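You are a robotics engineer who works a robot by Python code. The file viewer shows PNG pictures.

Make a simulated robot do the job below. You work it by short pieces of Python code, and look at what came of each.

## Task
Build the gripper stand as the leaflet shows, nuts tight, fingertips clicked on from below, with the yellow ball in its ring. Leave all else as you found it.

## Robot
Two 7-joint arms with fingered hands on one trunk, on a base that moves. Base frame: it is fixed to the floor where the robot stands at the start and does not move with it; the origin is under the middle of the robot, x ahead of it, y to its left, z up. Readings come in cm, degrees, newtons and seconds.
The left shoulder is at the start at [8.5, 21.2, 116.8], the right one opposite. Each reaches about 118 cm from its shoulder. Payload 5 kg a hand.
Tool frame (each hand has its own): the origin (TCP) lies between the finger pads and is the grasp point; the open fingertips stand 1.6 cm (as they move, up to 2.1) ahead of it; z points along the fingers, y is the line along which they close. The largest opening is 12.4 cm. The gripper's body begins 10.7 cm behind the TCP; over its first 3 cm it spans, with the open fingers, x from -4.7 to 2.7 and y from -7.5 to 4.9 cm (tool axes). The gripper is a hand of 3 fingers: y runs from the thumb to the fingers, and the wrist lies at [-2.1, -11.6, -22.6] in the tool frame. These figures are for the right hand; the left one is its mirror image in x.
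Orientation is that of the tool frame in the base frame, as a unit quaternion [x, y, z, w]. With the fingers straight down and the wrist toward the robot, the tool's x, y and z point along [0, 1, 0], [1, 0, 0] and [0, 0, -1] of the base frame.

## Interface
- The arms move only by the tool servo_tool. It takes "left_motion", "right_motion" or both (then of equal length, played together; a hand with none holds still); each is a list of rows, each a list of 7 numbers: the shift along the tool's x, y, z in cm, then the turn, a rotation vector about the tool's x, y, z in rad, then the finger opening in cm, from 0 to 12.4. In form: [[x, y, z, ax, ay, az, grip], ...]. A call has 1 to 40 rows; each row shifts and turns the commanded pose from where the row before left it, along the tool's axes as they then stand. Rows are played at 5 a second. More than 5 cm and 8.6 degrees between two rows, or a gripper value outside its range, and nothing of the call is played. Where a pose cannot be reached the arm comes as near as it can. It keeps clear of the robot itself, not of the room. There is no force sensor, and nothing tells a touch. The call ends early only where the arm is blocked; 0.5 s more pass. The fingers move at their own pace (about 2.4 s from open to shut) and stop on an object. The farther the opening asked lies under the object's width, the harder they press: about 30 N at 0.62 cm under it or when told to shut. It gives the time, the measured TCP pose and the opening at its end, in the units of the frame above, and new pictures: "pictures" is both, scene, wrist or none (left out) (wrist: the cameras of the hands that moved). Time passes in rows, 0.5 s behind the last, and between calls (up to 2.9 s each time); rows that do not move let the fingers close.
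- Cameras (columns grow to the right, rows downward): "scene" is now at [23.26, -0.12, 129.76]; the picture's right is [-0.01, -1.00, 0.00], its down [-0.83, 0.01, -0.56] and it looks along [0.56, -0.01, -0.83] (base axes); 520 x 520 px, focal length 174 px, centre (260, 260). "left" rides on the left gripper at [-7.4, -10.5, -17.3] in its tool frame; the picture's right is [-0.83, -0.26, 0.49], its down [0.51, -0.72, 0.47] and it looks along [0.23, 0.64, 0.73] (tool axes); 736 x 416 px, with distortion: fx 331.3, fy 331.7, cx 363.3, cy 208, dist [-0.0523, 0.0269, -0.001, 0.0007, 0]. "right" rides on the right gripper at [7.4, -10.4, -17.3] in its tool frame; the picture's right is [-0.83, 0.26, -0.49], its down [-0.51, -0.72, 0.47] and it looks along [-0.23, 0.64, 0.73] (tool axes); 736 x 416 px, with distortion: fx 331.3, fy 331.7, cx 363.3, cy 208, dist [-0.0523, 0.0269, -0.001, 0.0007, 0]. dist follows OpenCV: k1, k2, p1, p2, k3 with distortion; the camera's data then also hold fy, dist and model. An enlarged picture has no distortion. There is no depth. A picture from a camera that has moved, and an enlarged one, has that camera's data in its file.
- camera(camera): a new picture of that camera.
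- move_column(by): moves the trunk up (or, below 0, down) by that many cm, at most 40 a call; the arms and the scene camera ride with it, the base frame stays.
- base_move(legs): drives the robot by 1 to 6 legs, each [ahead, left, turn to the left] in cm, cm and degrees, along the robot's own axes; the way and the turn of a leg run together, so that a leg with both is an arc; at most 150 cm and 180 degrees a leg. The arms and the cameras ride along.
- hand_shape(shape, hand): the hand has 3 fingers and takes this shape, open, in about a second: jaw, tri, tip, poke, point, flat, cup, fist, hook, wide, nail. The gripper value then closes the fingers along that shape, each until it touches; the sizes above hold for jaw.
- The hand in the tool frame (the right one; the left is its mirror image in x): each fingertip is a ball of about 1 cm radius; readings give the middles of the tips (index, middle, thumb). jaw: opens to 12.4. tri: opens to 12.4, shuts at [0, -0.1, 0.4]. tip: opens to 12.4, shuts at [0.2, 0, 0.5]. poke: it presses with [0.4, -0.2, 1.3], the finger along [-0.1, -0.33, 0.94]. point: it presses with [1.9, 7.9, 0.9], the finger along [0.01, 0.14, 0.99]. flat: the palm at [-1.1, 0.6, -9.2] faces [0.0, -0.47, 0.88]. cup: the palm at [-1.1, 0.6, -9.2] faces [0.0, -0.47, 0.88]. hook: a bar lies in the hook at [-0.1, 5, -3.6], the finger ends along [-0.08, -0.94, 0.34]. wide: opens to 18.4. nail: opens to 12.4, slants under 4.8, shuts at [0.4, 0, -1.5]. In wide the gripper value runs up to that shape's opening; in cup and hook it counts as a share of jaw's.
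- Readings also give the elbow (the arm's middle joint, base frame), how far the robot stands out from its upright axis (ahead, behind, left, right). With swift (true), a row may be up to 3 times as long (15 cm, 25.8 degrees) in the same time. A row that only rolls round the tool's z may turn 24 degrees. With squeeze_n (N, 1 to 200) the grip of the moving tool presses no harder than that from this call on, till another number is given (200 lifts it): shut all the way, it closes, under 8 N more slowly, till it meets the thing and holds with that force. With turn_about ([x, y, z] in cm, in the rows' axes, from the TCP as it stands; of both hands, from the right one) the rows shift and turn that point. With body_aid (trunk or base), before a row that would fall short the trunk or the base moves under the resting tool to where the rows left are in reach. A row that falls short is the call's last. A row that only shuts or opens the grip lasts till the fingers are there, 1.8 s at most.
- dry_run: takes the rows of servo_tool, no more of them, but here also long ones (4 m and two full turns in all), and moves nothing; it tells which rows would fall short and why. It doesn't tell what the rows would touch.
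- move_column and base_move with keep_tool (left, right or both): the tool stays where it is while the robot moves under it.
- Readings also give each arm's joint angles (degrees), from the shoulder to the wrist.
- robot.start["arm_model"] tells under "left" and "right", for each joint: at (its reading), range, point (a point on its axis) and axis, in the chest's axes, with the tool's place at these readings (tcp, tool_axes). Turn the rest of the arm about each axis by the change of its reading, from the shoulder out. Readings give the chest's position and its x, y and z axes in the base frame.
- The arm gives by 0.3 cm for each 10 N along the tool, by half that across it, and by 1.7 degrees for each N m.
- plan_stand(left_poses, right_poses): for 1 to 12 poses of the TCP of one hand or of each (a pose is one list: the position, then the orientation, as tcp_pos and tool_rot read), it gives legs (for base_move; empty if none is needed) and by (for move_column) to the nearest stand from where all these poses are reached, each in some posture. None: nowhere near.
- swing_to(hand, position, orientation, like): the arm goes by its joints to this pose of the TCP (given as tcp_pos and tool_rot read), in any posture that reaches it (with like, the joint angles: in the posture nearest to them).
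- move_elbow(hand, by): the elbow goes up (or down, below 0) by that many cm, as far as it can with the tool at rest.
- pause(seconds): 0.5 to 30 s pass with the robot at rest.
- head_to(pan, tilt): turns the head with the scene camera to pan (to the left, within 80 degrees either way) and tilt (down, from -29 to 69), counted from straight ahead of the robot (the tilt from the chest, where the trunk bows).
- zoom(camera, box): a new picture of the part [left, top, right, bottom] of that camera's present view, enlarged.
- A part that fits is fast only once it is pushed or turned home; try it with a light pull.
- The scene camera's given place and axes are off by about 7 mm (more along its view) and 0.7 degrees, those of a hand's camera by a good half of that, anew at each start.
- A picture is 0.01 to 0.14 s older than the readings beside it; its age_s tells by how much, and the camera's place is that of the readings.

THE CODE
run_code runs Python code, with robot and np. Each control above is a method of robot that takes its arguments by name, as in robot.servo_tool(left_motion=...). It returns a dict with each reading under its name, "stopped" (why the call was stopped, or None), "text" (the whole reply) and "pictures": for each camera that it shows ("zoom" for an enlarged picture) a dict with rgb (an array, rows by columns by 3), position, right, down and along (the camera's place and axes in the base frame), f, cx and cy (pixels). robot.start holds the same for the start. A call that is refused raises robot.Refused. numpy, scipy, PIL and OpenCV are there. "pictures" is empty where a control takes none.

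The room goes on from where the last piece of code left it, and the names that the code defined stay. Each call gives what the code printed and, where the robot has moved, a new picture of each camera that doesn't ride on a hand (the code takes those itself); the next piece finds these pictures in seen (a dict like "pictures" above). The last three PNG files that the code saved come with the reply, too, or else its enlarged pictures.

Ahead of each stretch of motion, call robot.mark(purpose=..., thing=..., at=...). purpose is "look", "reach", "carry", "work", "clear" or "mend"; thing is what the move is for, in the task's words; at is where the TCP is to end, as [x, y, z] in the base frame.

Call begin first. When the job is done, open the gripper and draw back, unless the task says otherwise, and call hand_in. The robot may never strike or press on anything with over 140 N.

Request:
begin()

```text
The code runs in /workdir/runs/start0.
clock: 0.0
left_tcp_pos: [77.39, 24.05, 97.91]
left_tool_rot: [0.707, 0.707, 0.0, 0.0]
left_width: 12.38
left_shape: jaw
left_fingertips: [[-0.91, 7.13, 0.41], [1.64, 7.19, 0.51], [0.05, -7.24, 0.22]]
left_joint angles: [75.4, 27.9, -16.2, 111.7, 30.1, -107.7, 24.9]
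left_elbow: [40.28, 42.73, 87.88]
right_tcp_pos: [63.89, -27.43, 98.48]
right_tool_rot: [0.707, 0.707, 0.0, 0.0]
right_width: 12.36
right_shape: jaw
right_fingertips: [[0.87, 7.06, 0.38], [-1.53, 7.25, 0.52], [-0.06, -7.24, 0.22]]
right_joint angles: [65.3, 35.8, -7.7, 130.9, 39.0, -115.0, 30.9]
right_elbow: [32.94, -48.62, 86.12]
trunk travel left (down, up): [-36.2, 20.2]
robot x, y, heading: [-0.15, 0.5, -0.1]
stands out: [87.0, 28.2, 51.5, 57.9]
chest position: [6.79, -0.05, 117.91]
chest axes: [[0.8484, 0.0, -0.5293], [0.0, 1.0, 0.0], [0.5293, 0.0, 0.8484]]
head pan, tilt: [-0.8, 55.6]
at 0 s; pictures: scene
```

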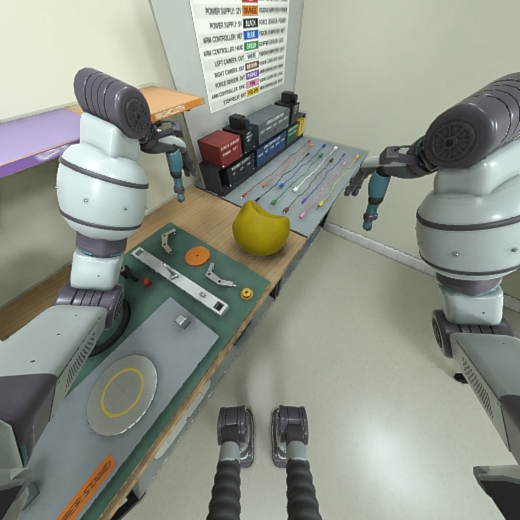

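```python
from PIL import Image
print({k:v for k,v in robot.start.items() if k not in('pictures','text')})
def save(p,name): Image.fromarray(p['rgb']).save(name)
r=robot.zoom(camera='scene',box=[110,200,280,370]); 
r=robot.zoom(camera='scene',box=[0,280,240,520]); 
r=robot.zoom(camera='scene',box=[170,0,380,240]); 
print(r['text'])
```

```text
{'stopped': None, 'clock': 0.0, 'left_tcp_pos': [77.39, 24.05, 97.91], 'left_tool_rot': [0.707, 0.707, 0.0, 0.0], 'left_width': 12.38, 'left_shape': 'jaw', 'left_fingertips': [[-0.91, 7.13, 0.41], [1.64, 7.19, 0.51], [0.05, -7.24, 0.22]], 'left_joint angles': [75.4, 27.9, -16.2, 111.7, 30.1, -107.7, 24.9], 'left_elbow': [40.28, 42.73, 87.88], 'right_tcp_pos': [63.89, -27.43, 98.48], 'right_tool_rot': [0.707, 0.707, 0.0, 0.0], 'right_width': 12.36, 'right_shape': 'jaw', 'right_fingertips': [[0.87, 7.06, 0.38], [-1.53, 7.25, 0.52], [-0.06, -7.24, 0.22]], 'right_joint angles': [65.3, 35.8, -7.7, 130.9, 39.0, -115.0, 30.9], 'right_elbow': [32.94, -48.62, 86.12], 'trunk travel left (down, up)': [-36.2, 20.2], 'robot x, y, heading': [-0.15, 0.5, -0.1], 'stands out': [87.0, 28.2, 51.5, 57.9], 'chest position': [6.79, -0.05, 117.91], 'chest axes': [[0.8484, 0.0, -0.5293], [0.0, 1.0, 0.0], [0.5293, 0.0, 0.8484]], 'head pan, tilt': [-0.8, 55.6], 'arm_model': {'left': {'at': [75.36, 27.87, -16.18, 111.66, 30.06, -107.67, 24.92], 'range': [[-66.0, 170.0], [-23.0, 147.0], [-147.0, 147.0], [2.0, 144.0], [-164.0, 164.0], [-115.0, 115.0], [-172.0, 172.0]], 'point': [[2.0, 12.79, 0.0], [2.0, 21.17, 0.0], [14.27, 27.88, -3.21], [44.24, 42.65, -7.47], [47.97, 38.21, 5.91], [48.78, 26.16, 33.4], [53.92, 26.16, 31.42]], 'axis': [[0.0, -1.0, 0.0], [0.2528, 0.0, 0.9675], [-0.8553, -0.4675, 0.2235], [0.364, -0.849, -0.383], [-0.0272, 0.4014, -0.9155], [-0.1513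, -0.9069, -0.3932], [-0.9332, 0.0, 0.3592]], 'slides': [False, False, False, False, False, False, False], 'tcp': [70.54, 24.03, 20.39], 'tool_axes': [[0.0, 1.0, -0.0001], [0.8485, 0.0001, 0.5291], [0.5291, -0.0001, -0.8485]]}, 'right': {'at': [65.31, 35.82, -7.67, 130.85, 39.01, -115.02, 30.87], 'range': [[-66.0, 170.0], [-23.0, 147.0], [-147.0, 147.0], [2.0, 144.0], [-164.0, 164.0], [-115.0, 115.0], [-172.0, 172.0]], 'point': [[2.0, -12.8, 0.0], [2.0, -21.17, 0.0], [12.57, -29.57, -4.86], [38.99, -48.78, -13.09], [40.5, -43.55, 0.44], [37.04, -29.6, 26.8], [42.18, -29.6, 24.82]], 'axis': [[0.0, -1.0, 0.0], [-0.4177, 0.0, -0.9086], [0.7367, -0.5853, -0.3387], [-0.4712, -0.8036, 0.3636], [-0.1151, 0.4647, 0.8779], [0.1843, -0.8585, 0.4786], [0.9332, 0.0, -0.3594]], 'slides': [False, False, False, False, False, False, False], 'tcp': [58.8, -27.46, 13.79], 'tool_axes': [[0.0001, 1.0, 0.0002], [0.8486, -0.0002, 0.529], [0.529, 0.0001, -0.8486]]}}}
2.17 times; it has an f, cx and cy of its own
at 0 s; pictures: 002_zoom.png, 003_zoom.png, 004_zoom.png
```

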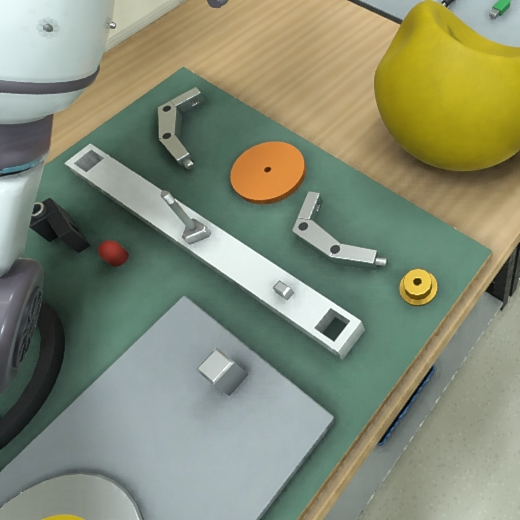

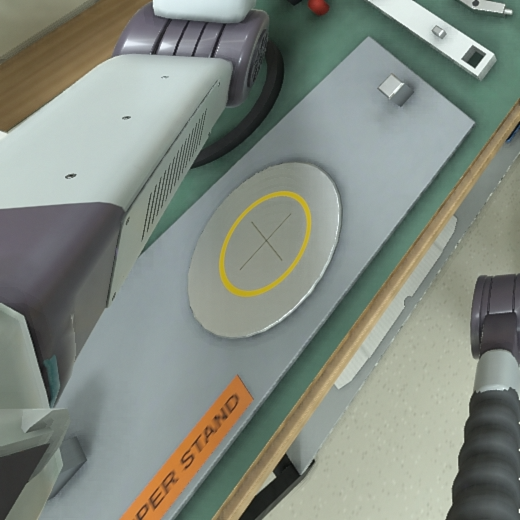

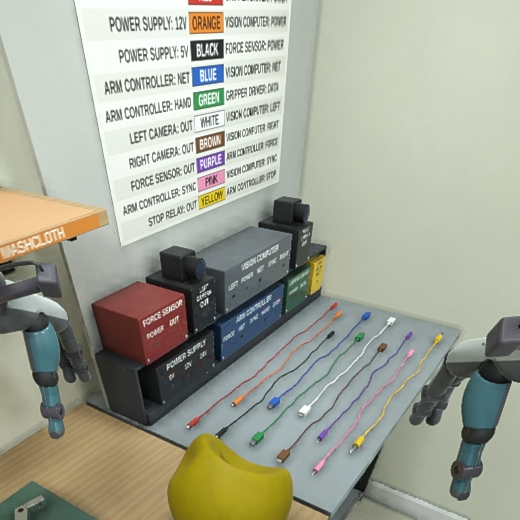

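```python
robot.mark(purpose='look',thing='gripper stand and leaflet',at=[77.39,24.05,97.91])
r=robot.head_to(pan=60,tilt=25)
print(r['text'])
```

```text
clock: 1.7
left_tcp_pos: [77.39, 24.05, 97.91]
left_tool_rot: [0.707, 0.707, 0.0, 0.0]
left_width: 12.38
left_shape: jaw
left_fingertips: [[-0.91, 7.13, 0.41], [1.64, 7.19, 0.51], [0.05, -7.24, 0.22]]
left_joint angles: [75.4, 27.9, -16.2, 111.7, 30.1, -107.7, 24.9]
left_elbow: [40.28, 42.73, 87.88]
right_tcp_pos: [63.89, -27.43, 98.48]
right_tool_rot: [0.707, 0.707, 0.0, 0.0]
right_width: 12.36
right_shape: jaw
right_fingertips: [[0.87, 7.06, 0.38], [-1.53, 7.25, 0.52], [-0.06, -7.24, 0.22]]
right_joint angles: [65.3, 35.8, -7.7, 130.9, 39.0, -115.0, 30.9]
right_elbow: [32.94, -48.62, 86.12]
trunk travel left (down, up): [-36.2, 20.2]
robot x, y, heading: [-0.15, 0.5, -0.1]
stands out: [87.0, 28.2, 51.5, 57.9]
chest position: [6.79, -0.05, 117.91]
chest axes: [[0.8484, 0.0, -0.5293], [0.0, 1.0, 0.0], [0.5293, 0.0, 0.8484]]
head pan, tilt: [60.0, 25.0]
at 2 s; pictures: scene
```

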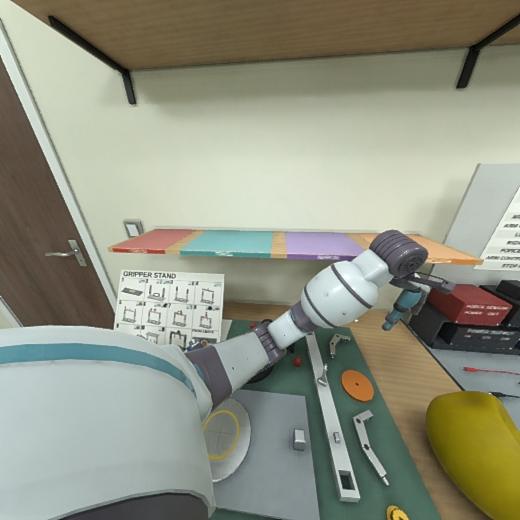

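```python
print({k:v for k,v in seen['scene'].items() if k!='rgb'})
S1=seen['scene']
r=robot.zoom(camera='scene',box=[110,260,230,380]); 
r=robot.zoom(camera='scene',box=[230,300,400,470]); 
```

```text
{'position': array([ 20.64,   8.61, 134.58]), 'right': array([ 0.8658, -0.5004,  0.    ]), 'down': array([-0.2111, -0.3653, -0.9066]), 'along': array([ 0.4537,  0.785 , -0.4219]), 'f': 174.5, 'cx': 260.0, 'cy': 260.0, 'age_s': 0.027}
at 2 s; pictures: 007_zoom.png, 008_zoom.png
```

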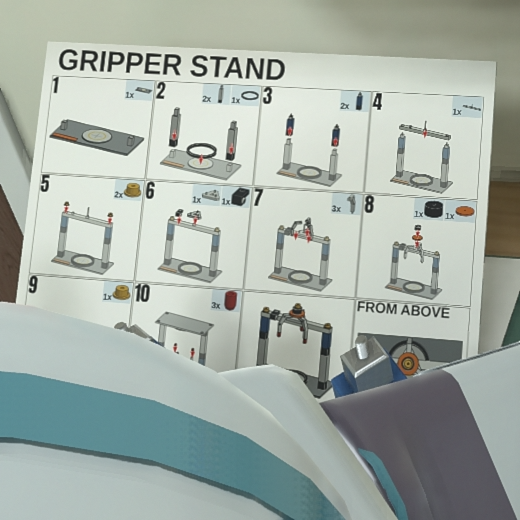

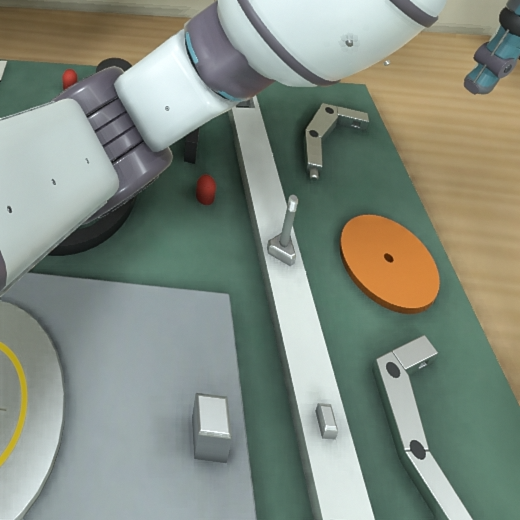

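```python
import cv2
from scipy.spatial.transform import Rotation as Rot
np.set_printoptions(precision=2,suppress=True,linewidth=150)
def ray(p,u,v):
    if p.get('dist') is not None and np.any(np.array(p['dist'])!=0):
        K=np.array([[p['f'],0,p['cx']],[0,p.get('fy',p['f']),p['cy']],[0,0,1]])
        x,y=cv2.undistortPoints(np.array([[[u,v]]],float),K,np.array(p['dist'],float))[0,0]
    else:
        x=(u-p['cx'])/p['f'];y=(v-p['cy'])/p.get('fy',p['f'])
    d=np.array(p['along'])+x*np.array(p['right'])+y*np.array(p['down'])
    return np.array(p['position'],float),d/np.linalg.norm(d)
def onz(p,u,v,z):
    o,d=ray(p,u,v);return o+d*(z-o[2])/d[2]
def tri(*obs):
    A=np.zeros((3,3));b=np.zeros(3);R=[ray(*o) for o in obs]
    for o,d in R:
        M=np.eye(3)-np.outer(d,d);A+=M;b+=M@o
    X=np.linalg.solve(A,b)
    return X,[float(np.linalg.norm(np.cross(X-o,d))) for o,d in R]
def proj(p,X):
    d=np.array(X,float)-p['position']
    c=np.array([d@p['right'],d@p['down'],d@p['along']])
    if p.get('dist') is not None and np.any(np.array(p['dist'])!=0):
        K=np.array([[p['f'],0,p['cx']],[0,p.get('fy',p['f']),p['cy']],[0,0,1]])
        return cv2.projectPoints(c[None],np.zeros(3),np.zeros(3),K,np.array(p['dist'],float))[0][0,0]
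    return np.array([p['cx']+p['f']*c[0]/c[2],p['cy']+p.get('fy',p['f'])*c[1]/c[2]])
S0=robot.start['pictures']['scene']
def z0(u,v): return (S0,110+u*170/520,200+v*170/520)
def z1(u,v): return (S1,230+u*170/520,300+v*170/520)
print(tri(z0(267.5,169.5),z1(388.5,257.5)))
print(tri(z0(184,297),z1(229,294)))
print(tri(z0(184,68),z1(365,85)))
print(tri(z0(114,252),z1(206,189)))
print(tri(z0(284,287),z1(326,413)))
for z in (70,75,80):
  print(z,[onz(S0,u,v,z) for u,v in [(105,515),(270,285),(320,228),(170,222)]])
print([onz(S1,u,v,z) for z in(110,105,100) for u,v in [(108,249),(482,262)]])
```

```text
(array([58.95, 20.77, 81.66]), [0.4916426384129217, 0.49164263841291694])
(array([43.75, 25.65, 82.28]), [0.5444628047137385, 0.5444628047137372])
(array([76.74, 35.47, 80.46]), [0.5999306044999034, 0.5999306044999304])
(array([48.85, 34.35, 81.63]), [0.45622833561418746, 0.4562283356141936])
(array([44.52, 16.32, 82.35]), [0.4762726375389237, 0.4762726375389399])
70 [array([ 0.48, 32.39, 70.  ]), array([52.61, -4.33, 70.  ]), array([ 82.08, -29.45,  70.  ]), array([87.19, 42.81, 70.  ])]
75 [array([ 2.39, 29.67, 75.  ]), array([50.16, -3.98, 75.  ]), array([ 77.16, -26.99,  75.  ]), array([81.84, 39.22, 75.  ])]
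80 [array([ 4.29, 26.95, 80.  ]), array([47.7 , -3.63, 80.  ]), array([ 72.23, -24.54,  80.  ]), array([76.49, 35.63, 80.  ])]
[array([  1.29,  92.44, 110.  ]), array([108.93,  16.81, 110.  ]), array([ -2.65, 109.49, 105.  ]), array([126.89,  18.48, 105.  ]), array([ -6.58, 126.54, 100.  ]), array([144.85,  20.15, 100.  ])]
at 2 s; pictures: none, as the robot has not moved
```

```python
print(tri((S0,204,98),(S1,482,262)))
th=np.radians(54.8); U=np.array([np.sin(th),-np.cos(th),0]);V=np.array([np.cos(th),np.sin(th),0])
T=lambda X:np.array([X@U,X@V,X[2]])
for n,(u,v,z) in dict(basec=(122,394,82),ball=(262,228,88),nut=(247,294,82),peg=(182,320,84),beamend=(135,250,82)).items(): print(n,T(onz(S0,u,v,z)))
print(T(tri((S0,204,98),(S1,482,262))[0]))
print([T(onz(S1,u,v,81)) for u,v in [(231,320),(222,345),(260,300)]])
robot.mark(purpose='look',thing='free floor behind the robot',at=[77.39,24.05,97.91])
r=robot.head_to(pan=-80,tilt=25)
S2=r['pictures']['scene']
```

```text
(array([ 92.31,  15.36, 114.39]), [0.24050005228851482, 0.24050005228848656])
basec [-0.04 36.59 82.  ]
ball [53.63 36.13 88.  ]
nut [33.94 28.08 82.  ]
peg [18.15 36.98 84.  ]
beamend [25.14 69.7  82.  ]
[ 66.58  65.76 114.39]
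[array([-5.2 , 73.24, 81.  ]), array([-5.48, 61.04, 81.  ]), array([ 5.69, 87.57, 81.  ])]
at 4 s; pictures: scene
```

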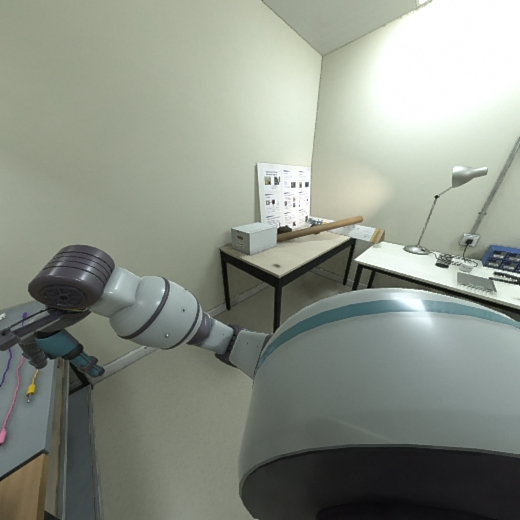

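```python
print([T(onz(S2,u,v,0)) for u,v in [(227,309),(275,332),(345,284)]])
print([T(onz(S2,u,v,75)) for u,v in [(278,279),(355,260),(440,287),(519,313)]])
```

```text
[array([158.  , -81.55,   0.  ]), array([ 97.86, -95.49,   0.  ]), array([  84.3 , -230.42,    0.  ])]
[array([ 81.73, -75.72,  75.  ]), array([  56.97, -142.88,   75.  ]), array([   6.46, -138.57,   75.  ]), array([ -21.97, -135.07,   75.  ])]
at 4 s; pictures: none, as the robot has not moved
```

```python
from scipy.spatial.transform import Slerp
last=dict(r)
def upd(r):
    global last
    if 'left_tcp_pos' in r: last=dict(r)
    return r
def pose(h): return np.array(last[h+'_tcp_pos'],float),Rot.from_quat(last[h+'_tool_rot'])
def brief(r=None):
    r=r or last
    print('stopped:',r.get('stopped'),'clock',r.get('clock'),'base',r.get('robot x, y, heading'),'trunk',r.get('trunk travel left (down, up)'))
    for h in('left','right'):
        print(' ',h,'T',T(np.array(r[h+'_tcp_pos'])),'q',r[h+'_tool_rot'],'w',r[h+'_width'],r[h+'_shape'],'elbT',T(np.array(r[h+'_elbow'])),'J',r[h+'_joint angles'])
def B(t): return t[0]*U+t[1]*V+np.array([0,0,t[2]])
def torows(p0,R0,seq):
    rows=[];p=np.array(p0,float);R=R0
    for q,Rq,g in seq:
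        rows.append([float(x) for x in [*R.inv().apply(q-p),*(R.inv()*Rq).as_rotvec(),g]]);p=np.array(q,float);R=Rq
    return rows
def lin(p0,R0,g0,p1,R1,g1,step=4.0,astep=7.5,n=None):
    p0=np.array(p0,float);p1=np.array(p1,float)
    rv=(R0.inv()*R1).as_rotvec()
    if n is None: n=max(1,int(np.ceil(max(np.linalg.norm(p1-p0)/step,np.degrees(np.linalg.norm(rv))/astep)-1e-6)))
    return [(p0+(p1-p0)*k/n,R0*Rot.from_rotvec(rv*k/n),g0+(g1-g0)*k/n) for k in range(1,n+1)]
p,R=pose('left')
p1=p-11*V+np.array([0,0,2.])
robot.mark(purpose='clear',thing='left hand away from the shelf',at=list(p1+[0,0,15]))
r=upd(robot.servo_tool(left_motion=torows(p,R,lin(p,R,12.4,p1,R,12.4,step=3))));brief()
if not r['stopped']:
    r=upd(robot.move_column(by=15));brief();print(r['text'])
```

```text
stopped: None clock 5.6 base [-0.16, 0.5, -0.1] trunk [-36.2, 20.2]
  left T [49.27 53.11 99.75] q [0.706, 0.708, 0.003, -0.001] w 12.38 jaw elbT [ 6.95 63.39 95.32] J [85.2, 36.3, -36.2, 121.7, 40.7, -108.3, 48.8]
  right T [68.01 14.37 98.46] q [0.707, 0.707, 0.0, 0.0] w 12.36 jaw elbT [ 54.94 -20.74  86.12] J [65.4, 35.8, -7.7, 130.9, 39.0, -115.1, 30.9]
stopped: None clock 8.0 base [-0.16, 0.5, -0.1] trunk [-51.2, 5.2]
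  left T [ 49.39  53.19 114.54] q [0.708, 0.706, -0.001, 0.001] w 12.38 jaw elbT [  6.98  57.41 107.34] J [67.9, 29.4, -30.2, 115.1, 34.0, -108.5, 39.9]
  right T [ 68.09  14.42 113.23] q [0.707, 0.707, -0.001, 0.0] w 12.36 jaw elbT [ 53.09 -24.25 104.09] J [54.1, 38.7, -13.2, 125.2, 39.7, -108.8, 32.3]
clock: 8.0
left_tcp_pos: [71.02, 14.99, 114.54]
left_tool_rot: [0.708, 0.706, -0.001, 0.001]
left_width: 12.38
left_shape: jaw
left_fingertips: [[-0.91, 7.13, 0.41], [1.52, 7.21, 0.49], [0.05, -7.24, 0.22]]
left_joint angles: [67.9, 29.4, -30.2, 115.1, 34.0, -108.5, 39.9]
left_elbow: [38.8, 42.89, 107.34]
right_tcp_pos: [63.95, -27.46, 113.23]
right_tool_rot: [0.707, 0.707, -0.001, 0.0]
right_width: 12.36
right_shape: jaw
right_fingertips: [[0.87, 7.06, 0.38], [-1.53, 7.25, 0.52], [-0.06, -7.24, 0.22]]
right_joint angles: [54.1, 38.7, -13.2, 125.2, 39.7, -108.8, 32.3]
right_elbow: [29.4, -50.42, 104.09]
trunk travel left (down, up): [-51.2, 5.2]
robot x, y, heading: [-0.16, 0.5, -0.1]
stands out: [80.7, 26.0, 52.1, 59.8]
chest position: [2.46, 0.01, 133.05]
chest axes: [[0.9518, 0.0, -0.3066], [0.0, 1.0, 0.0001], [0.3066, -0.0001, 0.9518]]
head pan, tilt: [-79.9, 24.9]
at 8 s; pictures: scene
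```

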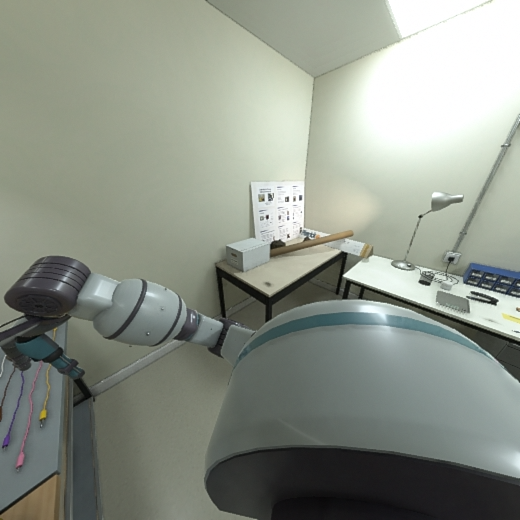

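```python
robot.mark(purpose='look',thing='gripper stand parts and leaflet',at=list(B([-15,49,114.5])))
r=upd(robot.head_to(pan=0,tilt=56)); S3=r['pictures']['scene']; save(S3,'s3.png')
r=upd(robot.base_move(legs=[[-12.7,-18.3,0],[0,0,54.9]]));brief()
S4=r['pictures']['scene'];print({k:v for k,v in S4.items() if k!='rgb'})
```

```text
stopped: None clock 14.7 base [-12.74, -17.92, 53.8] trunk [-51.1, 5.2]
  left T [-13.61  49.35 114.87] q [0.313, 0.95, -0.001, 0.002] w 12.38 jaw elbT [-42.14  17.81 107.53] J [68.1, 29.4, -30.3, 115.1, 34.0, -108.7, 39.8]
  right T [ 28.96  41.39 113.37] q [0.312, 0.95, 0.001, 0.002] w 12.36 jaw elbT [ 51.11   6.65 104.44] J [54.2, 38.7, -13.2, 125.2, 39.7, -108.9, 32.3]
{'position': array([ -2.79,  -4.81, 146.94]), 'right': array([ 0.81, -0.59, -0.  ]), 'down': array([-0.49, -0.67, -0.56]), 'along': array([ 0.33,  0.45, -0.83]), 'f': 174.5, 'cx': 260.0, 'cy': 260.0, 'age_s': 0.04}
at 15 s; pictures: scene, s3.png
```

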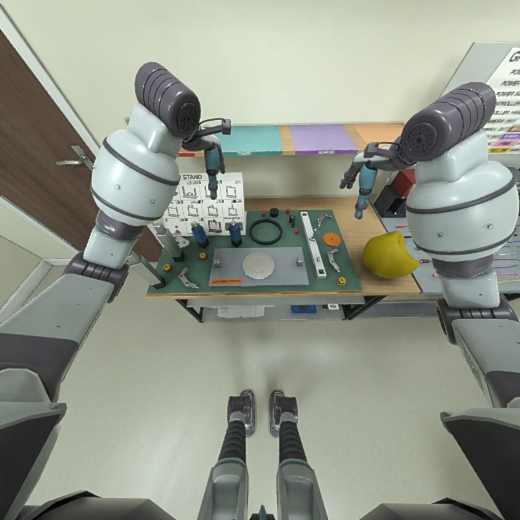

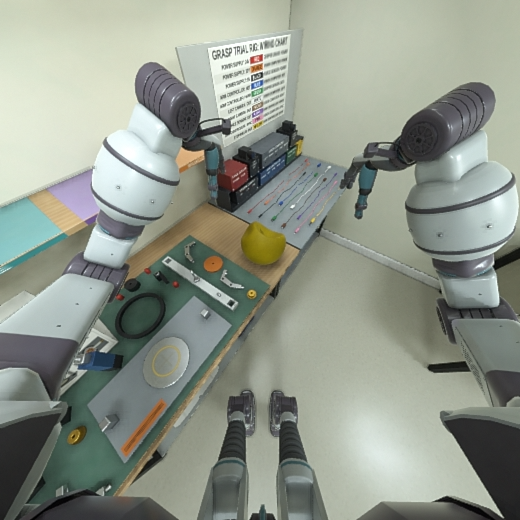

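```python
def zoom(cam,box,name=None):
    p=robot.zoom(camera=cam,box=[int(b) for b in box])['pictures']['zoom']
    if name: save(p,name)
    return p
Za=zoom('scene',[160,165,250,255]);Zb=zoom('scene',[140,210,230,300]);Zc=zoom('scene',[255,200,350,295])
```

```text
at 15 s; pictures: 017_zoom.png, 018_zoom.png, 019_zoom.png
```

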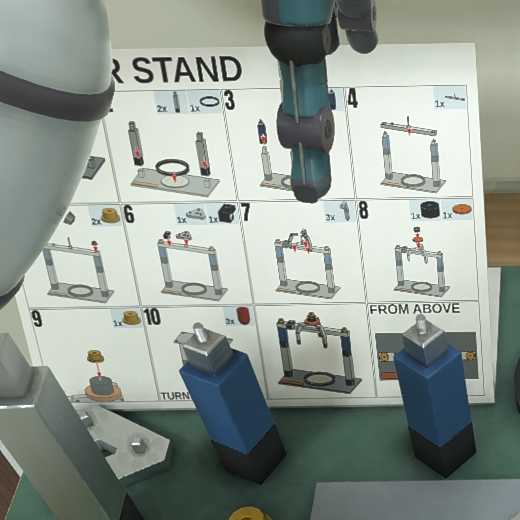

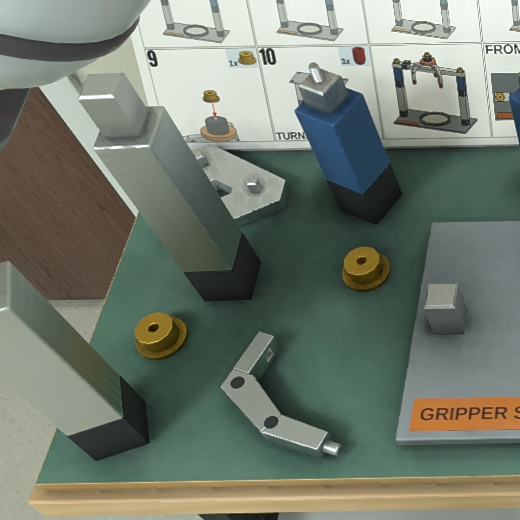

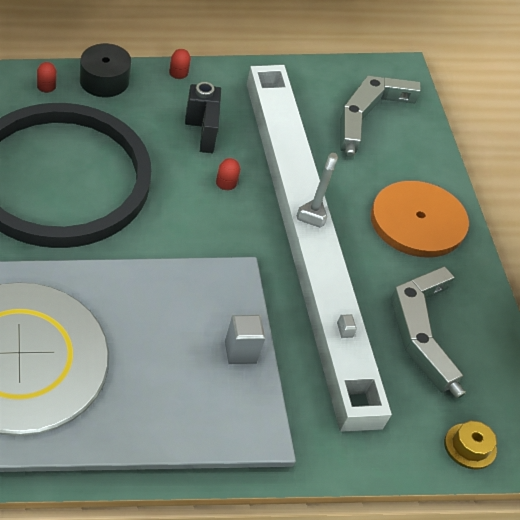

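```python
def cam(c,name=None):
    p=robot.camera(camera=c)['pictures'][c]
    if name: save(p,name)
    return p
L0=cam('left','l.png');R0=cam('right','r.png');Zd=zoom('scene',[345,215,435,305],'z.png')
print({k:v for k,v in L0.items() if k!='rgb'})
```

```text
{'position': array([ 16.99,  35.21, 132.2 ]), 'right': array([ 0.51, -0.7 , -0.49]), 'down': array([-0.84, -0.28, -0.47]), 'along': array([ 0.19,  0.65, -0.73]), 'f': 331.3, 'cx': 363.3, 'cy': 208.0, 'fy': 331.7, 'dist': array([-0.05,  0.03, -0.  ,  0.  ,  0.  ]), 'model': 'radial', 'age_s': 0.032}
at 15 s; pictures: l.png, r.png, z.png
```

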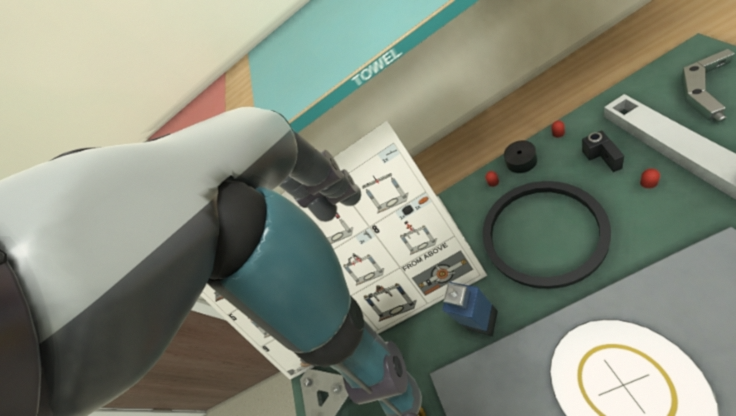

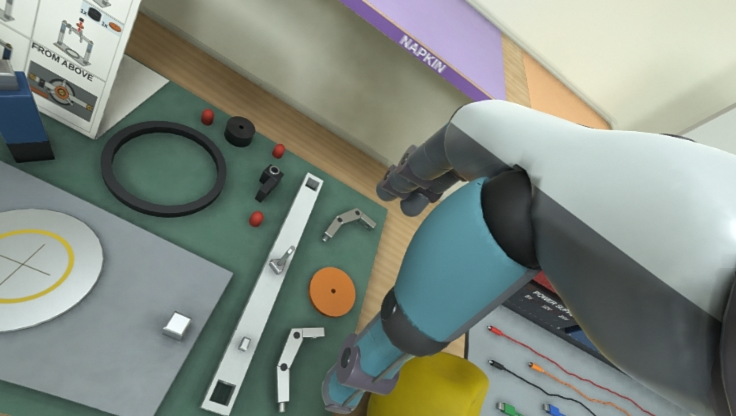

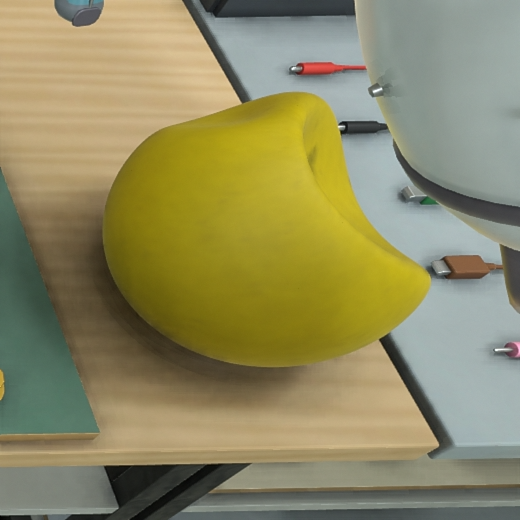

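```python
p=zoom('right',[10,30,120,140],'a.png');p=zoom('left',[400,235,480,315],'b.png');p=zoom('left',[350,265,430,345],'c.png')
```

```text
at 15 s; pictures: a.png, b.png, c.png
```

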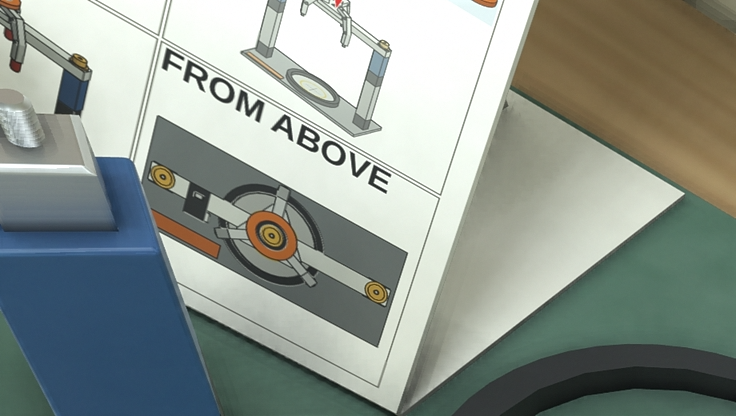

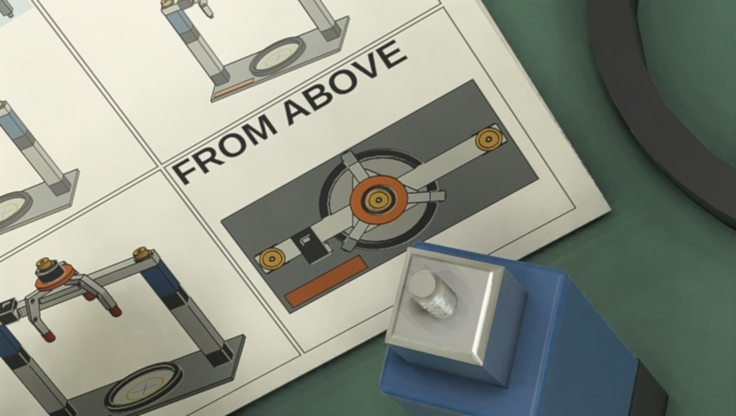

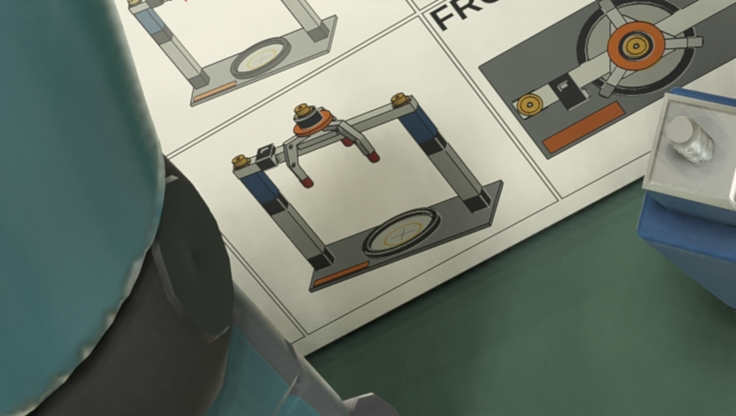

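```python
p=zoom('left',[340,145,462,214],'a.png');p=zoom('left',[325,195,447,290],'b.png');p=zoom('right',[0,0,122,69],'c.png')
```

```text
at 15 s; pictures: a.png, b.png, c.png
```

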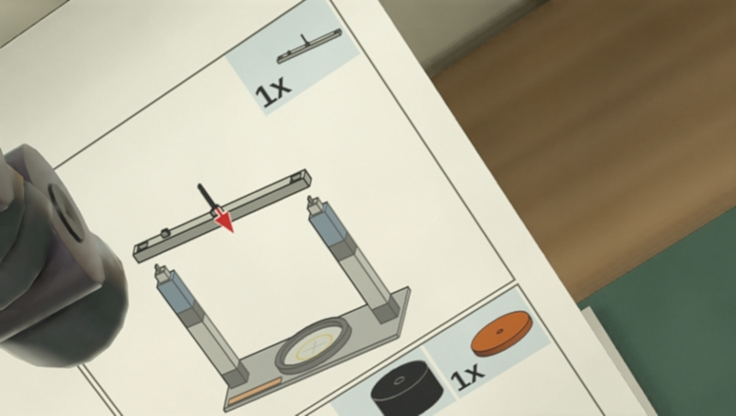

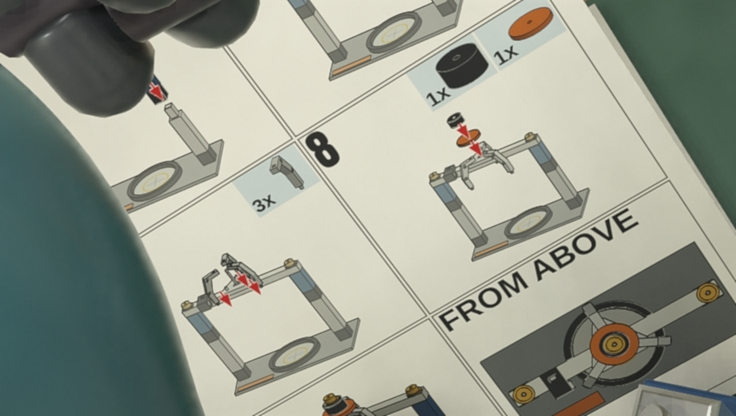

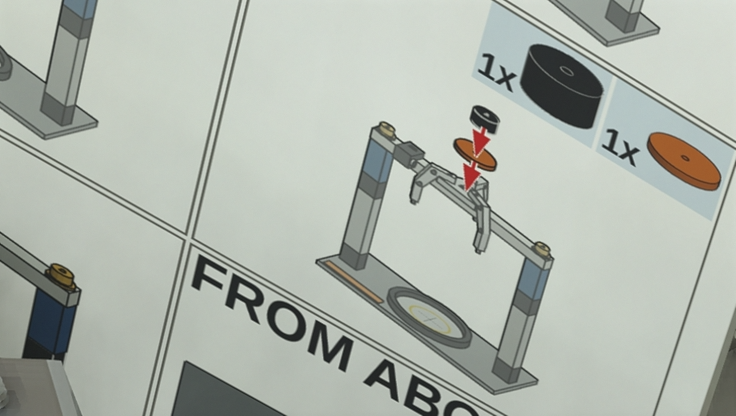

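```python
p=zoom('right',[180,95,340,185],'a.png');p=zoom('right',[235,160,400,253],'b.png');p=zoom('right',[150,300,355,416],'c.png')
```

```text
at 15 s; pictures: a.png, b.png, c.png
```

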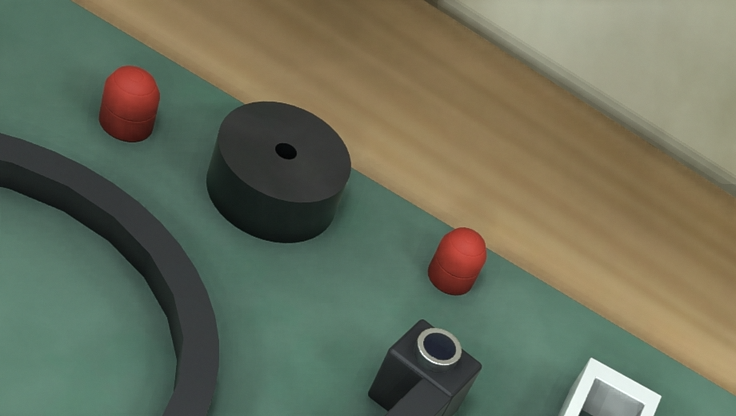

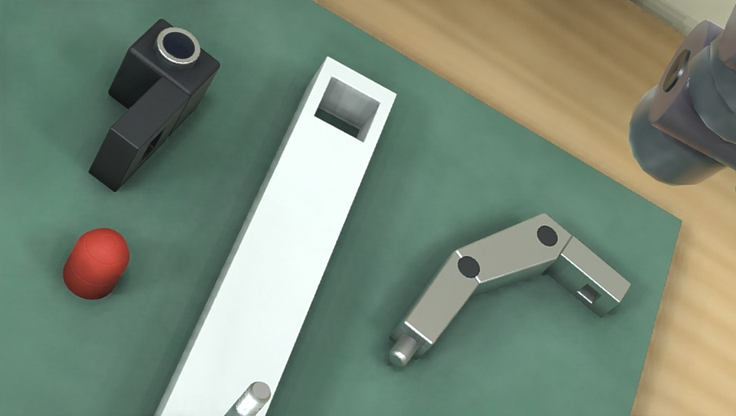

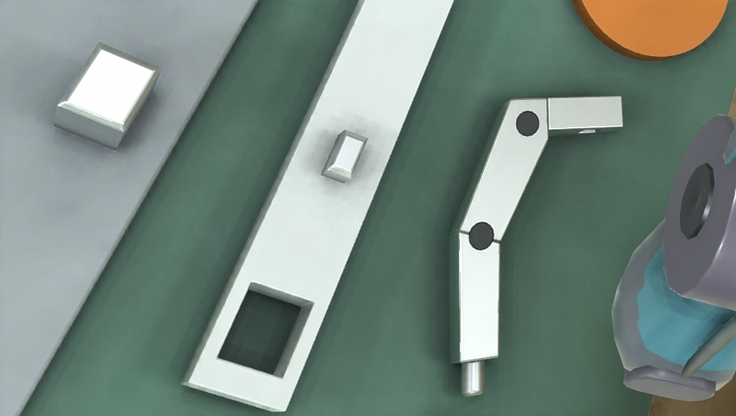

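```python
p=zoom('left',[550,110,672,195],'a.png');p=zoom('left',[270,347,392,416],'b.png');p=zoom('left',[614,40,736,130],'c.png')
```

```text
at 15 s; pictures: a.png, b.png, c.png
```

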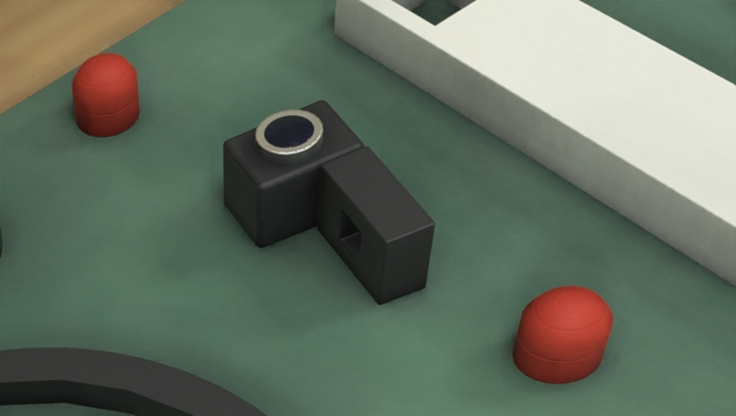

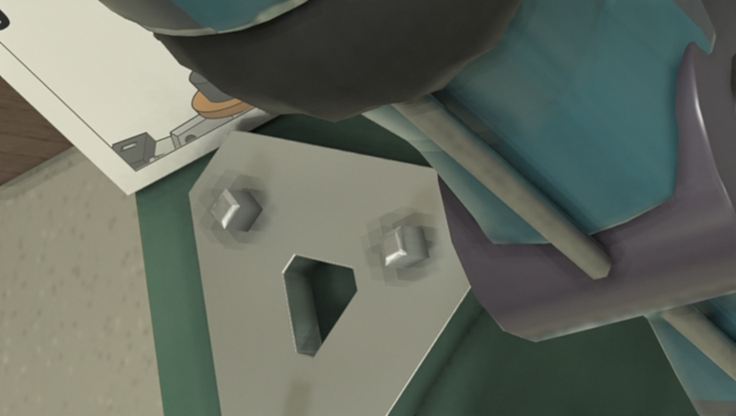

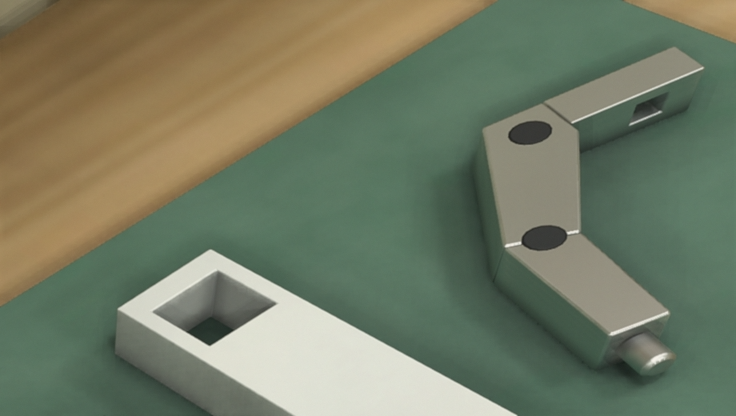

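```python
import time, os
t=time.time();p=zoom('left',[550,300,736,416]);print(time.time()-t)
print({k:(v.tolist() if hasattr(v,'tolist') else v) for k,v in p.items() if k!='rgb'},p['rgb'].shape)
print({k:(v.tolist() if hasattr(v,'tolist') else v) for k,v in L0.items() if k!='rgb'})
t=time.time();p=zoom('scene',[200,210,320,300]);print(time.time()-t)
print({k:(v.tolist() if hasattr(v,'tolist') else v) for k,v in p.items() if k!='rgb'},p['rgb'].shape)
print(os.cpu_count(), os.listdir('.'))
print([x for x in dir(robot) if not x.startswith('_')])
```

```text
1.352891445159912
{'position': [16.99, 35.21, 132.2], 'right': [0.513, -0.7038, -0.4914], 'down': [-0.8359, -0.2796, -0.4722], 'along': [0.1949, 0.6531, -0.7318], 'f': 1150.2, 'cx': -595.8, 'cy': -324.9, 'age_s': 0.032} (416, 736, 3)
{'position': [16.99, 35.21, 132.2], 'right': [0.513, -0.7038, -0.4914], 'down': [-0.8359, -0.2796, -0.4722], 'along': [0.1949, 0.6531, -0.7318], 'f': 331.3, 'cx': 363.3, 'cy': 208.0, 'fy': 331.7, 'dist': [-0.0523, 0.0269, -0.001, 0.0007, 0.0], 'model': 'radial', 'age_s': 0.032}
0.9512577056884766
{'position': [-2.79, -4.81, 146.94], 'right': [0.8063, -0.5915, -0.0003], 'down': [-0.4908, -0.6687, -0.5586], 'along': [0.3302, 0.4505, -0.8295], 'f': 756.2, 'cx': 260.0, 'cy': 281.7, 'age_s': 0.04} (520, 520, 3)
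2 ['s3.png', 'now.json', '.link', 'r.png', '.new', 'a.png', '.mark', 'c.png', '.shown', 'l.png', 'z.png', 'printed.txt', 'pics', 'b.png']
['Refused', 'start']
at 15 s; pictures: 035_zoom.png, 036_zoom.png
```

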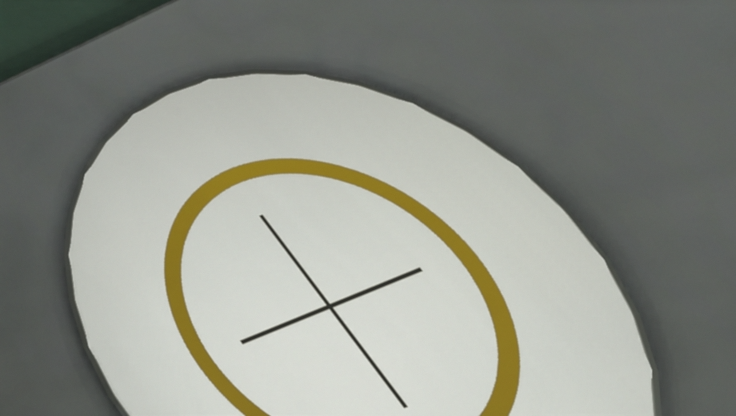

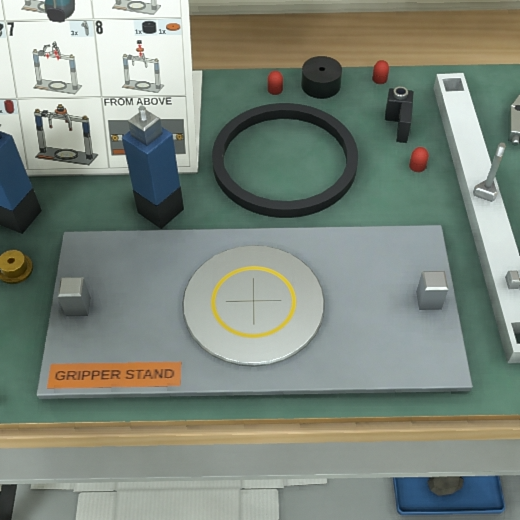

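```python
lib=r'''
import numpy as np, cv2, pickle, time
from PIL import Image, ImageDraw
from scipy.spatial.transform import Rotation as Rot, Slerp
from scipy.optimize import least_squares
np.set_printoptions(precision=2,suppress=True,linewidth=170)
A=lambda *x: np.array(x if len(x)>1 else x[0],float)
nrm=lambda x: np.array(x,float)/np.linalg.norm(x)
th=np.radians(54.8); U=A(np.sin(th),-np.cos(th),0); V=A(np.cos(th),np.sin(th),0); Z=A(0,0,1)
MT=np.array([U,V,Z]); RT=Rot.from_matrix(MT)
def T(X): return MT@np.array(X,float)
def B(t): return MT.T@np.array(t,float)
def rx(d): return Rot.from_euler('x',d,degrees=True)
def ry(d): return Rot.from_euler('y',d,degrees=True)
def rz(d): return Rot.from_euler('z',d,degrees=True)
G=globals()
G.setdefault('CAL',{c:np.zeros(6) for c in('scene','left','right')})
G.setdefault('VIEWS',{})
def upd(r):
    if 'left_tcp_pos' in r: G['last']=dict(r)
    return r
def tp(h,r=None):
    r=r or G['last']; return T(r[h+'_tcp_pos']),RT*Rot.from_quat(r[h+'_tool_rot'])
def brief(r=None,hands=('left','right')):
    r=r or G['last']
    print('stopped:',r.get('stopped'),'| t',r.get('clock'),'base',r.get('robot x, y, heading'),'trunk',r.get('trunk travel left (down, up)'))
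    for h in hands:
        p,R=tp(h,r);M=R.as_matrix()
        print(' ',h,p,'y',np.round(M[:,1],3).tolist(),'z',np.round(M[:,2],3).tolist(),'w',r[h+'_width'],r[h+'_shape'],'elb',T(r[h+'_elbow']).round(0),'J',np.round(r[h+'_joint angles']).astype(int).tolist())
class View:
    def __init__(s,cam,p=None,name=None):
        s.cam=cam
        if p is None: p=robot.camera(camera=cam)['pictures'][cam]
        s.p=p; s.p0=T(p['position']); s.R0=Rot.from_matrix(MT@np.array([p['right'],p['down'],p['along']]).T)
        s.tiles=[]; s.d=np.zeros(6); s.name=name or '%s%d'%(cam[0],len(VIEWS)); VIEWS[s.name]=s
        s.read={k:v for k,v in G['last'].items() if k not in('pictures','text')}
        s.H,s.W=p['rgb'].shape[:2]
    def pose(s,cal=None,d=None):
        c=(CAL[s.cam] if cal is None else cal)+(s.d if d is None else d)
        return s.p0+s.R0.apply(c[:3]), s.R0*Rot.from_rotvec(np.radians(c[3:]))
    def norm(s,X):
        o,R=s.pose(); c=R.inv().apply(np.atleast_2d(X)-o); return c[:,:2]/c[:,2:]
    def n2p(s,n):
        p=s.p;x,y=n[...,0],n[...,1]
        if 'dist' in p:
            k1,k2,p1,p2,k3=p['dist'];r2=x*x+y*y;k=1+k1*r2+k2*r2*r2
            x,y=x*k+2*p1*x*y+p2*(r2+2*x*x),y*k+p1*(r2+2*y*y)+2*p2*x*y
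        return np.stack([p['cx']+p['f']*x,p['cy']+p.get('fy',p['f'])*y],-1)
    def px(s,X): return s.n2p(s.norm(X))
    def p2n(s,u,v):
        n=A((u-s.p['cx'])/s.p['f'],(v-s.p['cy'])/s.p['f'])
        for i in range(20): n=n+(A(u,v)-s.n2p(n))/s.p['f']
        return n
    def ray(s,n):
        o,R=s.pose(); return o,nrm(R.apply([n[0],n[1],1]))
    def tile(s,box):
        b=[int(round(x)) for x in box]
        t=robot.zoom(camera=s.cam,box=b)['pictures']['zoom']
        if np.linalg.norm(T(t['position'])-s.p0)>0.2: print('WARNING camera moved',s.name)
        s.tiles.append(t); s.tiles.sort(key=lambda t:t['f']); return t
    def cover(s,box=None,k=4):
        box=box or [0,0,s.W,s.H]; w,h=s.W/k,s.H/k
        box=[max(0,box[0]),max(0,box[1]),min(s.W,box[2]),min(s.H,box[3])]
        if box[2]<=box[0] or box[3]<=box[1]: print('not in view',s.name); return s
        def cs(a,b,w,W):
            n=max(1,int(np.ceil((b-a-w)/(w*0.92)-1e-6))+1)
            c=[(a+b)/2] if n==1 else np.linspace(a+w/2,b-w/2,n)
            return np.clip(c,w/2,W-w/2)
        for y in cs(box[1],box[3],h,s.H):
            for x in cs(box[0],box[2],w,s.W): s.tile([x-w/2,y-h/2,x+w/2,y+h/2])
        return s
    def look(s,X,r=3,k=None):
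        X=np.atleast_2d(X);o,R=s.pose();P=[]
        for x in X:
            for dv in([r,0,0],[-r,0,0],[0,r,0],[0,-r,0]): P.append(x+R.apply(dv))
        q=s.px(np.array(P));box=[*q.min(0),*q.max(0)]
        if k is None:
            k=6 if s.cam=='scene' else float(np.clip(1.9*min(s.W/(box[2]-box[0]),s.H/(box[3]-box[1])),2,6))
        return s.cover(box,k)
    def sample(s,n):
        q=(s.n2p(n)-0.5).astype(np.float32)
        q[(n**2).sum(-1)>(2.4 if s.cam!='scene' else 9)]=-99
        out=cv2.remap(s.p['rgb'],q[...,0],q[...,1],cv2.INTER_CUBIC)
        for t in s.tiles:
            x=(t['cx']+t['f']*n[...,0]-0.5).astype(np.float32);y=(t['cy']+t['f']*n[...,1]-0.5).astype(np.float32)
            H,W=t['rgb'].shape[:2];m=(x>1)&(x<W-2)&(y>1)&(y<H-2)
            if m.any(): out[m]=cv2.remap(t['rgb'],x,y,cv2.INTER_LINEAR)[m]
        return out
class Crop:
    def __init__(s,view,X,w,size=(480,480),up=None,gamma=1):
        if isinstance(view,str): view=VIEWS[view]
        s.v=view;o,R=view.pose();X=A(X);a=nrm(X-o)
        up=A(0,0.3,1) if up is None else A(up)
        r=nrm(np.cross(a,up));d=np.cross(a,r)
        s.M=R.inv().as_matrix()@np.array([r,d,a]).T; s.size=size
        s.f=size[0]/w*np.linalg.norm(X-o)
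        yy,xx=np.mgrid[0:size[1],0:size[0]]+0.5
        s.img=view.sample(s.ton(np.stack([xx,yy],-1)))
        if gamma!=1: s.img=(255*(s.img/255.)**gamma).astype(np.uint8)
        s.show=s.img.copy()
    def ton(s,q):
        q=np.array(q,float)
        c=np.stack([(q[...,0]-s.size[0]/2)/s.f,(q[...,1]-s.size[1]/2)/s.f,np.ones(q.shape[:-1])],-1)@s.M.T
        return c[...,:2]/c[...,2:]
    def px(s,X):
        o,R=s.v.pose();c=R.inv().apply(np.atleast_2d(X)-o)@s.M
        return c[:,:2]/c[:,2:]*s.f+A(s.size)/2
    def lines(s,E,col=(255,0,0)):
        for e in E:
            q=s.px(np.array(e))
            if np.abs(q).max()<1e5: cv2.polylines(s.show,[np.round((q-0.5)*16).astype(np.int32)],False,col,1,cv2.LINE_AA,4)
        return s
    def dots(s,P,col=(255,0,255),rad=3):
        for q in s.px(np.array(P)):
            if np.abs(q).max()<1e5: cv2.circle(s.show,tuple(np.round((q-0.5)*16).astype(int).tolist()),rad*16,col,1,cv2.LINE_AA,4)
        return s
class Sheet:
    def __init__(s,crops,cols=2,name='a.png'):
        s.c=crops;s.w,s.h=crops[0].size;s.cols=min(cols,len(crops));rows=-(-len(crops)//s.cols)
        im=np.zeros((rows*s.h,s.cols*s.w,3),np.uint8)
        for i,c in enumerate(crops):
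            y,x=divmod(i,s.cols);t=c.show.copy();t[0,:]=255;t[:,0]=255
            cv2.putText(t,c.v.name,(4,14),cv2.FONT_HERSHEY_SIMPLEX,0.45,(255,255,0),1,cv2.LINE_AA)
            im[y*s.h:(y+1)*s.h,x*s.w:(x+1)*s.w]=t
        s.im=im;Image.fromarray(im).save(name)
    def at(s,u,v):
        c=s.c[int(v//s.h)*s.cols+int(u//s.w)];return c,A(u%s.w,v%s.h)
    def __call__(s,u,v):
        c,q=s.at(u,v);return (c.v,c.ton(q))
def tri(*obs):
    M=np.zeros((3,3));b=np.zeros(3);R=[v.ray(n) for v,n in obs]
    for o,d in R:
        P=np.eye(3)-np.outer(d,d);M+=P;b+=P@o
    X=np.linalg.solve(M,b);return X,np.round([np.linalg.norm(np.cross(X-o,d)) for o,d in R],2)
def onpl(ob,p,n=(0,0,1)):
    o,d=ob[0].ray(ob[1]);n=A(n);p=A(0,0,p) if np.isscalar(p) else A(p)
    return o+d*((p-o)@n)/(d@n)
def showv(v,name='a.png'): Image.fromarray(v.p['rgb']).save(name)
'''
open('lib.py','w').write(lib);exec(lib)
vS=View('scene',name='S4');vL=View('left',name='L0');vR=View('right',name='R0')
vS.cover([125,160,440,310],6)
vL.cover([260,30,736,416],4.5)
vR.cover([0,0,500,416],4.5)
print(len(vS.tiles),len(vL.tiles),len(vR.tiles))
pts=[(0,37,81.5),(18,37,83),(23,45,81),(33,52,81),(8,69,82),(33,66,81)]
sh=Sheet([Crop(v,X,14,(330,330)) for X in pts[:3] for v in(vS,vL,vR)],3)
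```

```text
8 20 20
at 15 s; pictures: a.png
```

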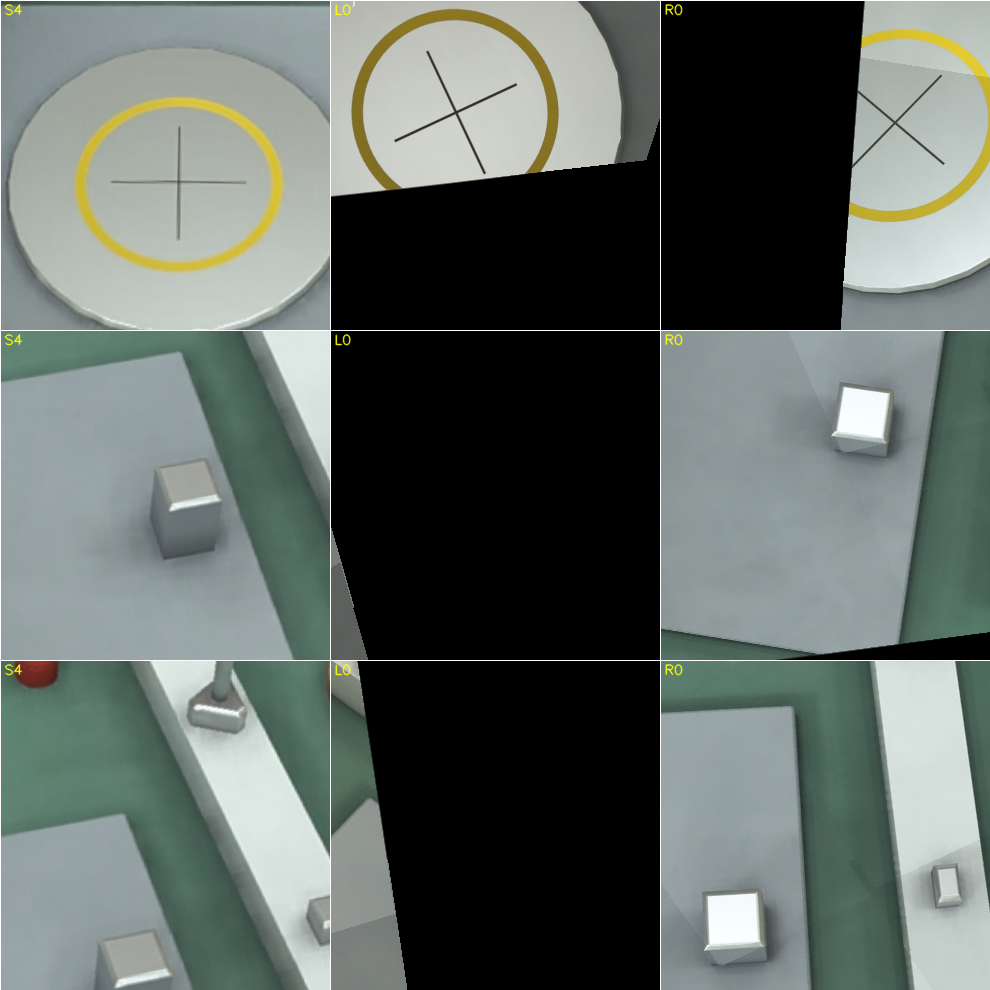

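```python
OBS={}
def ob(name,*o):
    OBS.setdefault(name,[]).extend(o)
    if len(OBS[name])>1: print(name,*tri(*OBS[name]))
ob('cross',sh(179.5,182),sh(456.5,112.5),sh(895.5,123))
ob('crossN',sh(180,126),sh(427.5,51.5),sh(942,75))
ob('crossE',sh(247,182.5),sh(517,84.5),sh(944.5,164))
ob('crossW',sh(111,182),sh(395,141))
ob('crossS',sh(178.5,240),sh(485.5,174))
ob('plateNE',sh(181.5,352),sh(793,707),sh(370,798))
pts=[(8,69,82.5),(17,64,83.5),(33,67,82),(37,72,80.5)]
sh=Sheet([Crop(v,X,11,(330,250)) for X in pts for v in(vS,vL,vR)],3)
```

```text
cross [-0.04 40.09 76.95] [1.1  0.29 1.32]
crossN [-0.04 43.19 76.97] [1.14 0.28 1.35]
crossE [ 3.05 40.11 76.91] [1.09 0.3  1.34]
crossW [-2.79 39.88 75.53] [0.27 0.27]
crossS [ 0.37 36.67 75.74] [0.23 0.23]
plateNE [22.72 51.09 75.96] [1.07 1.4  0.36]
at 15 s; pictures: a.png
```

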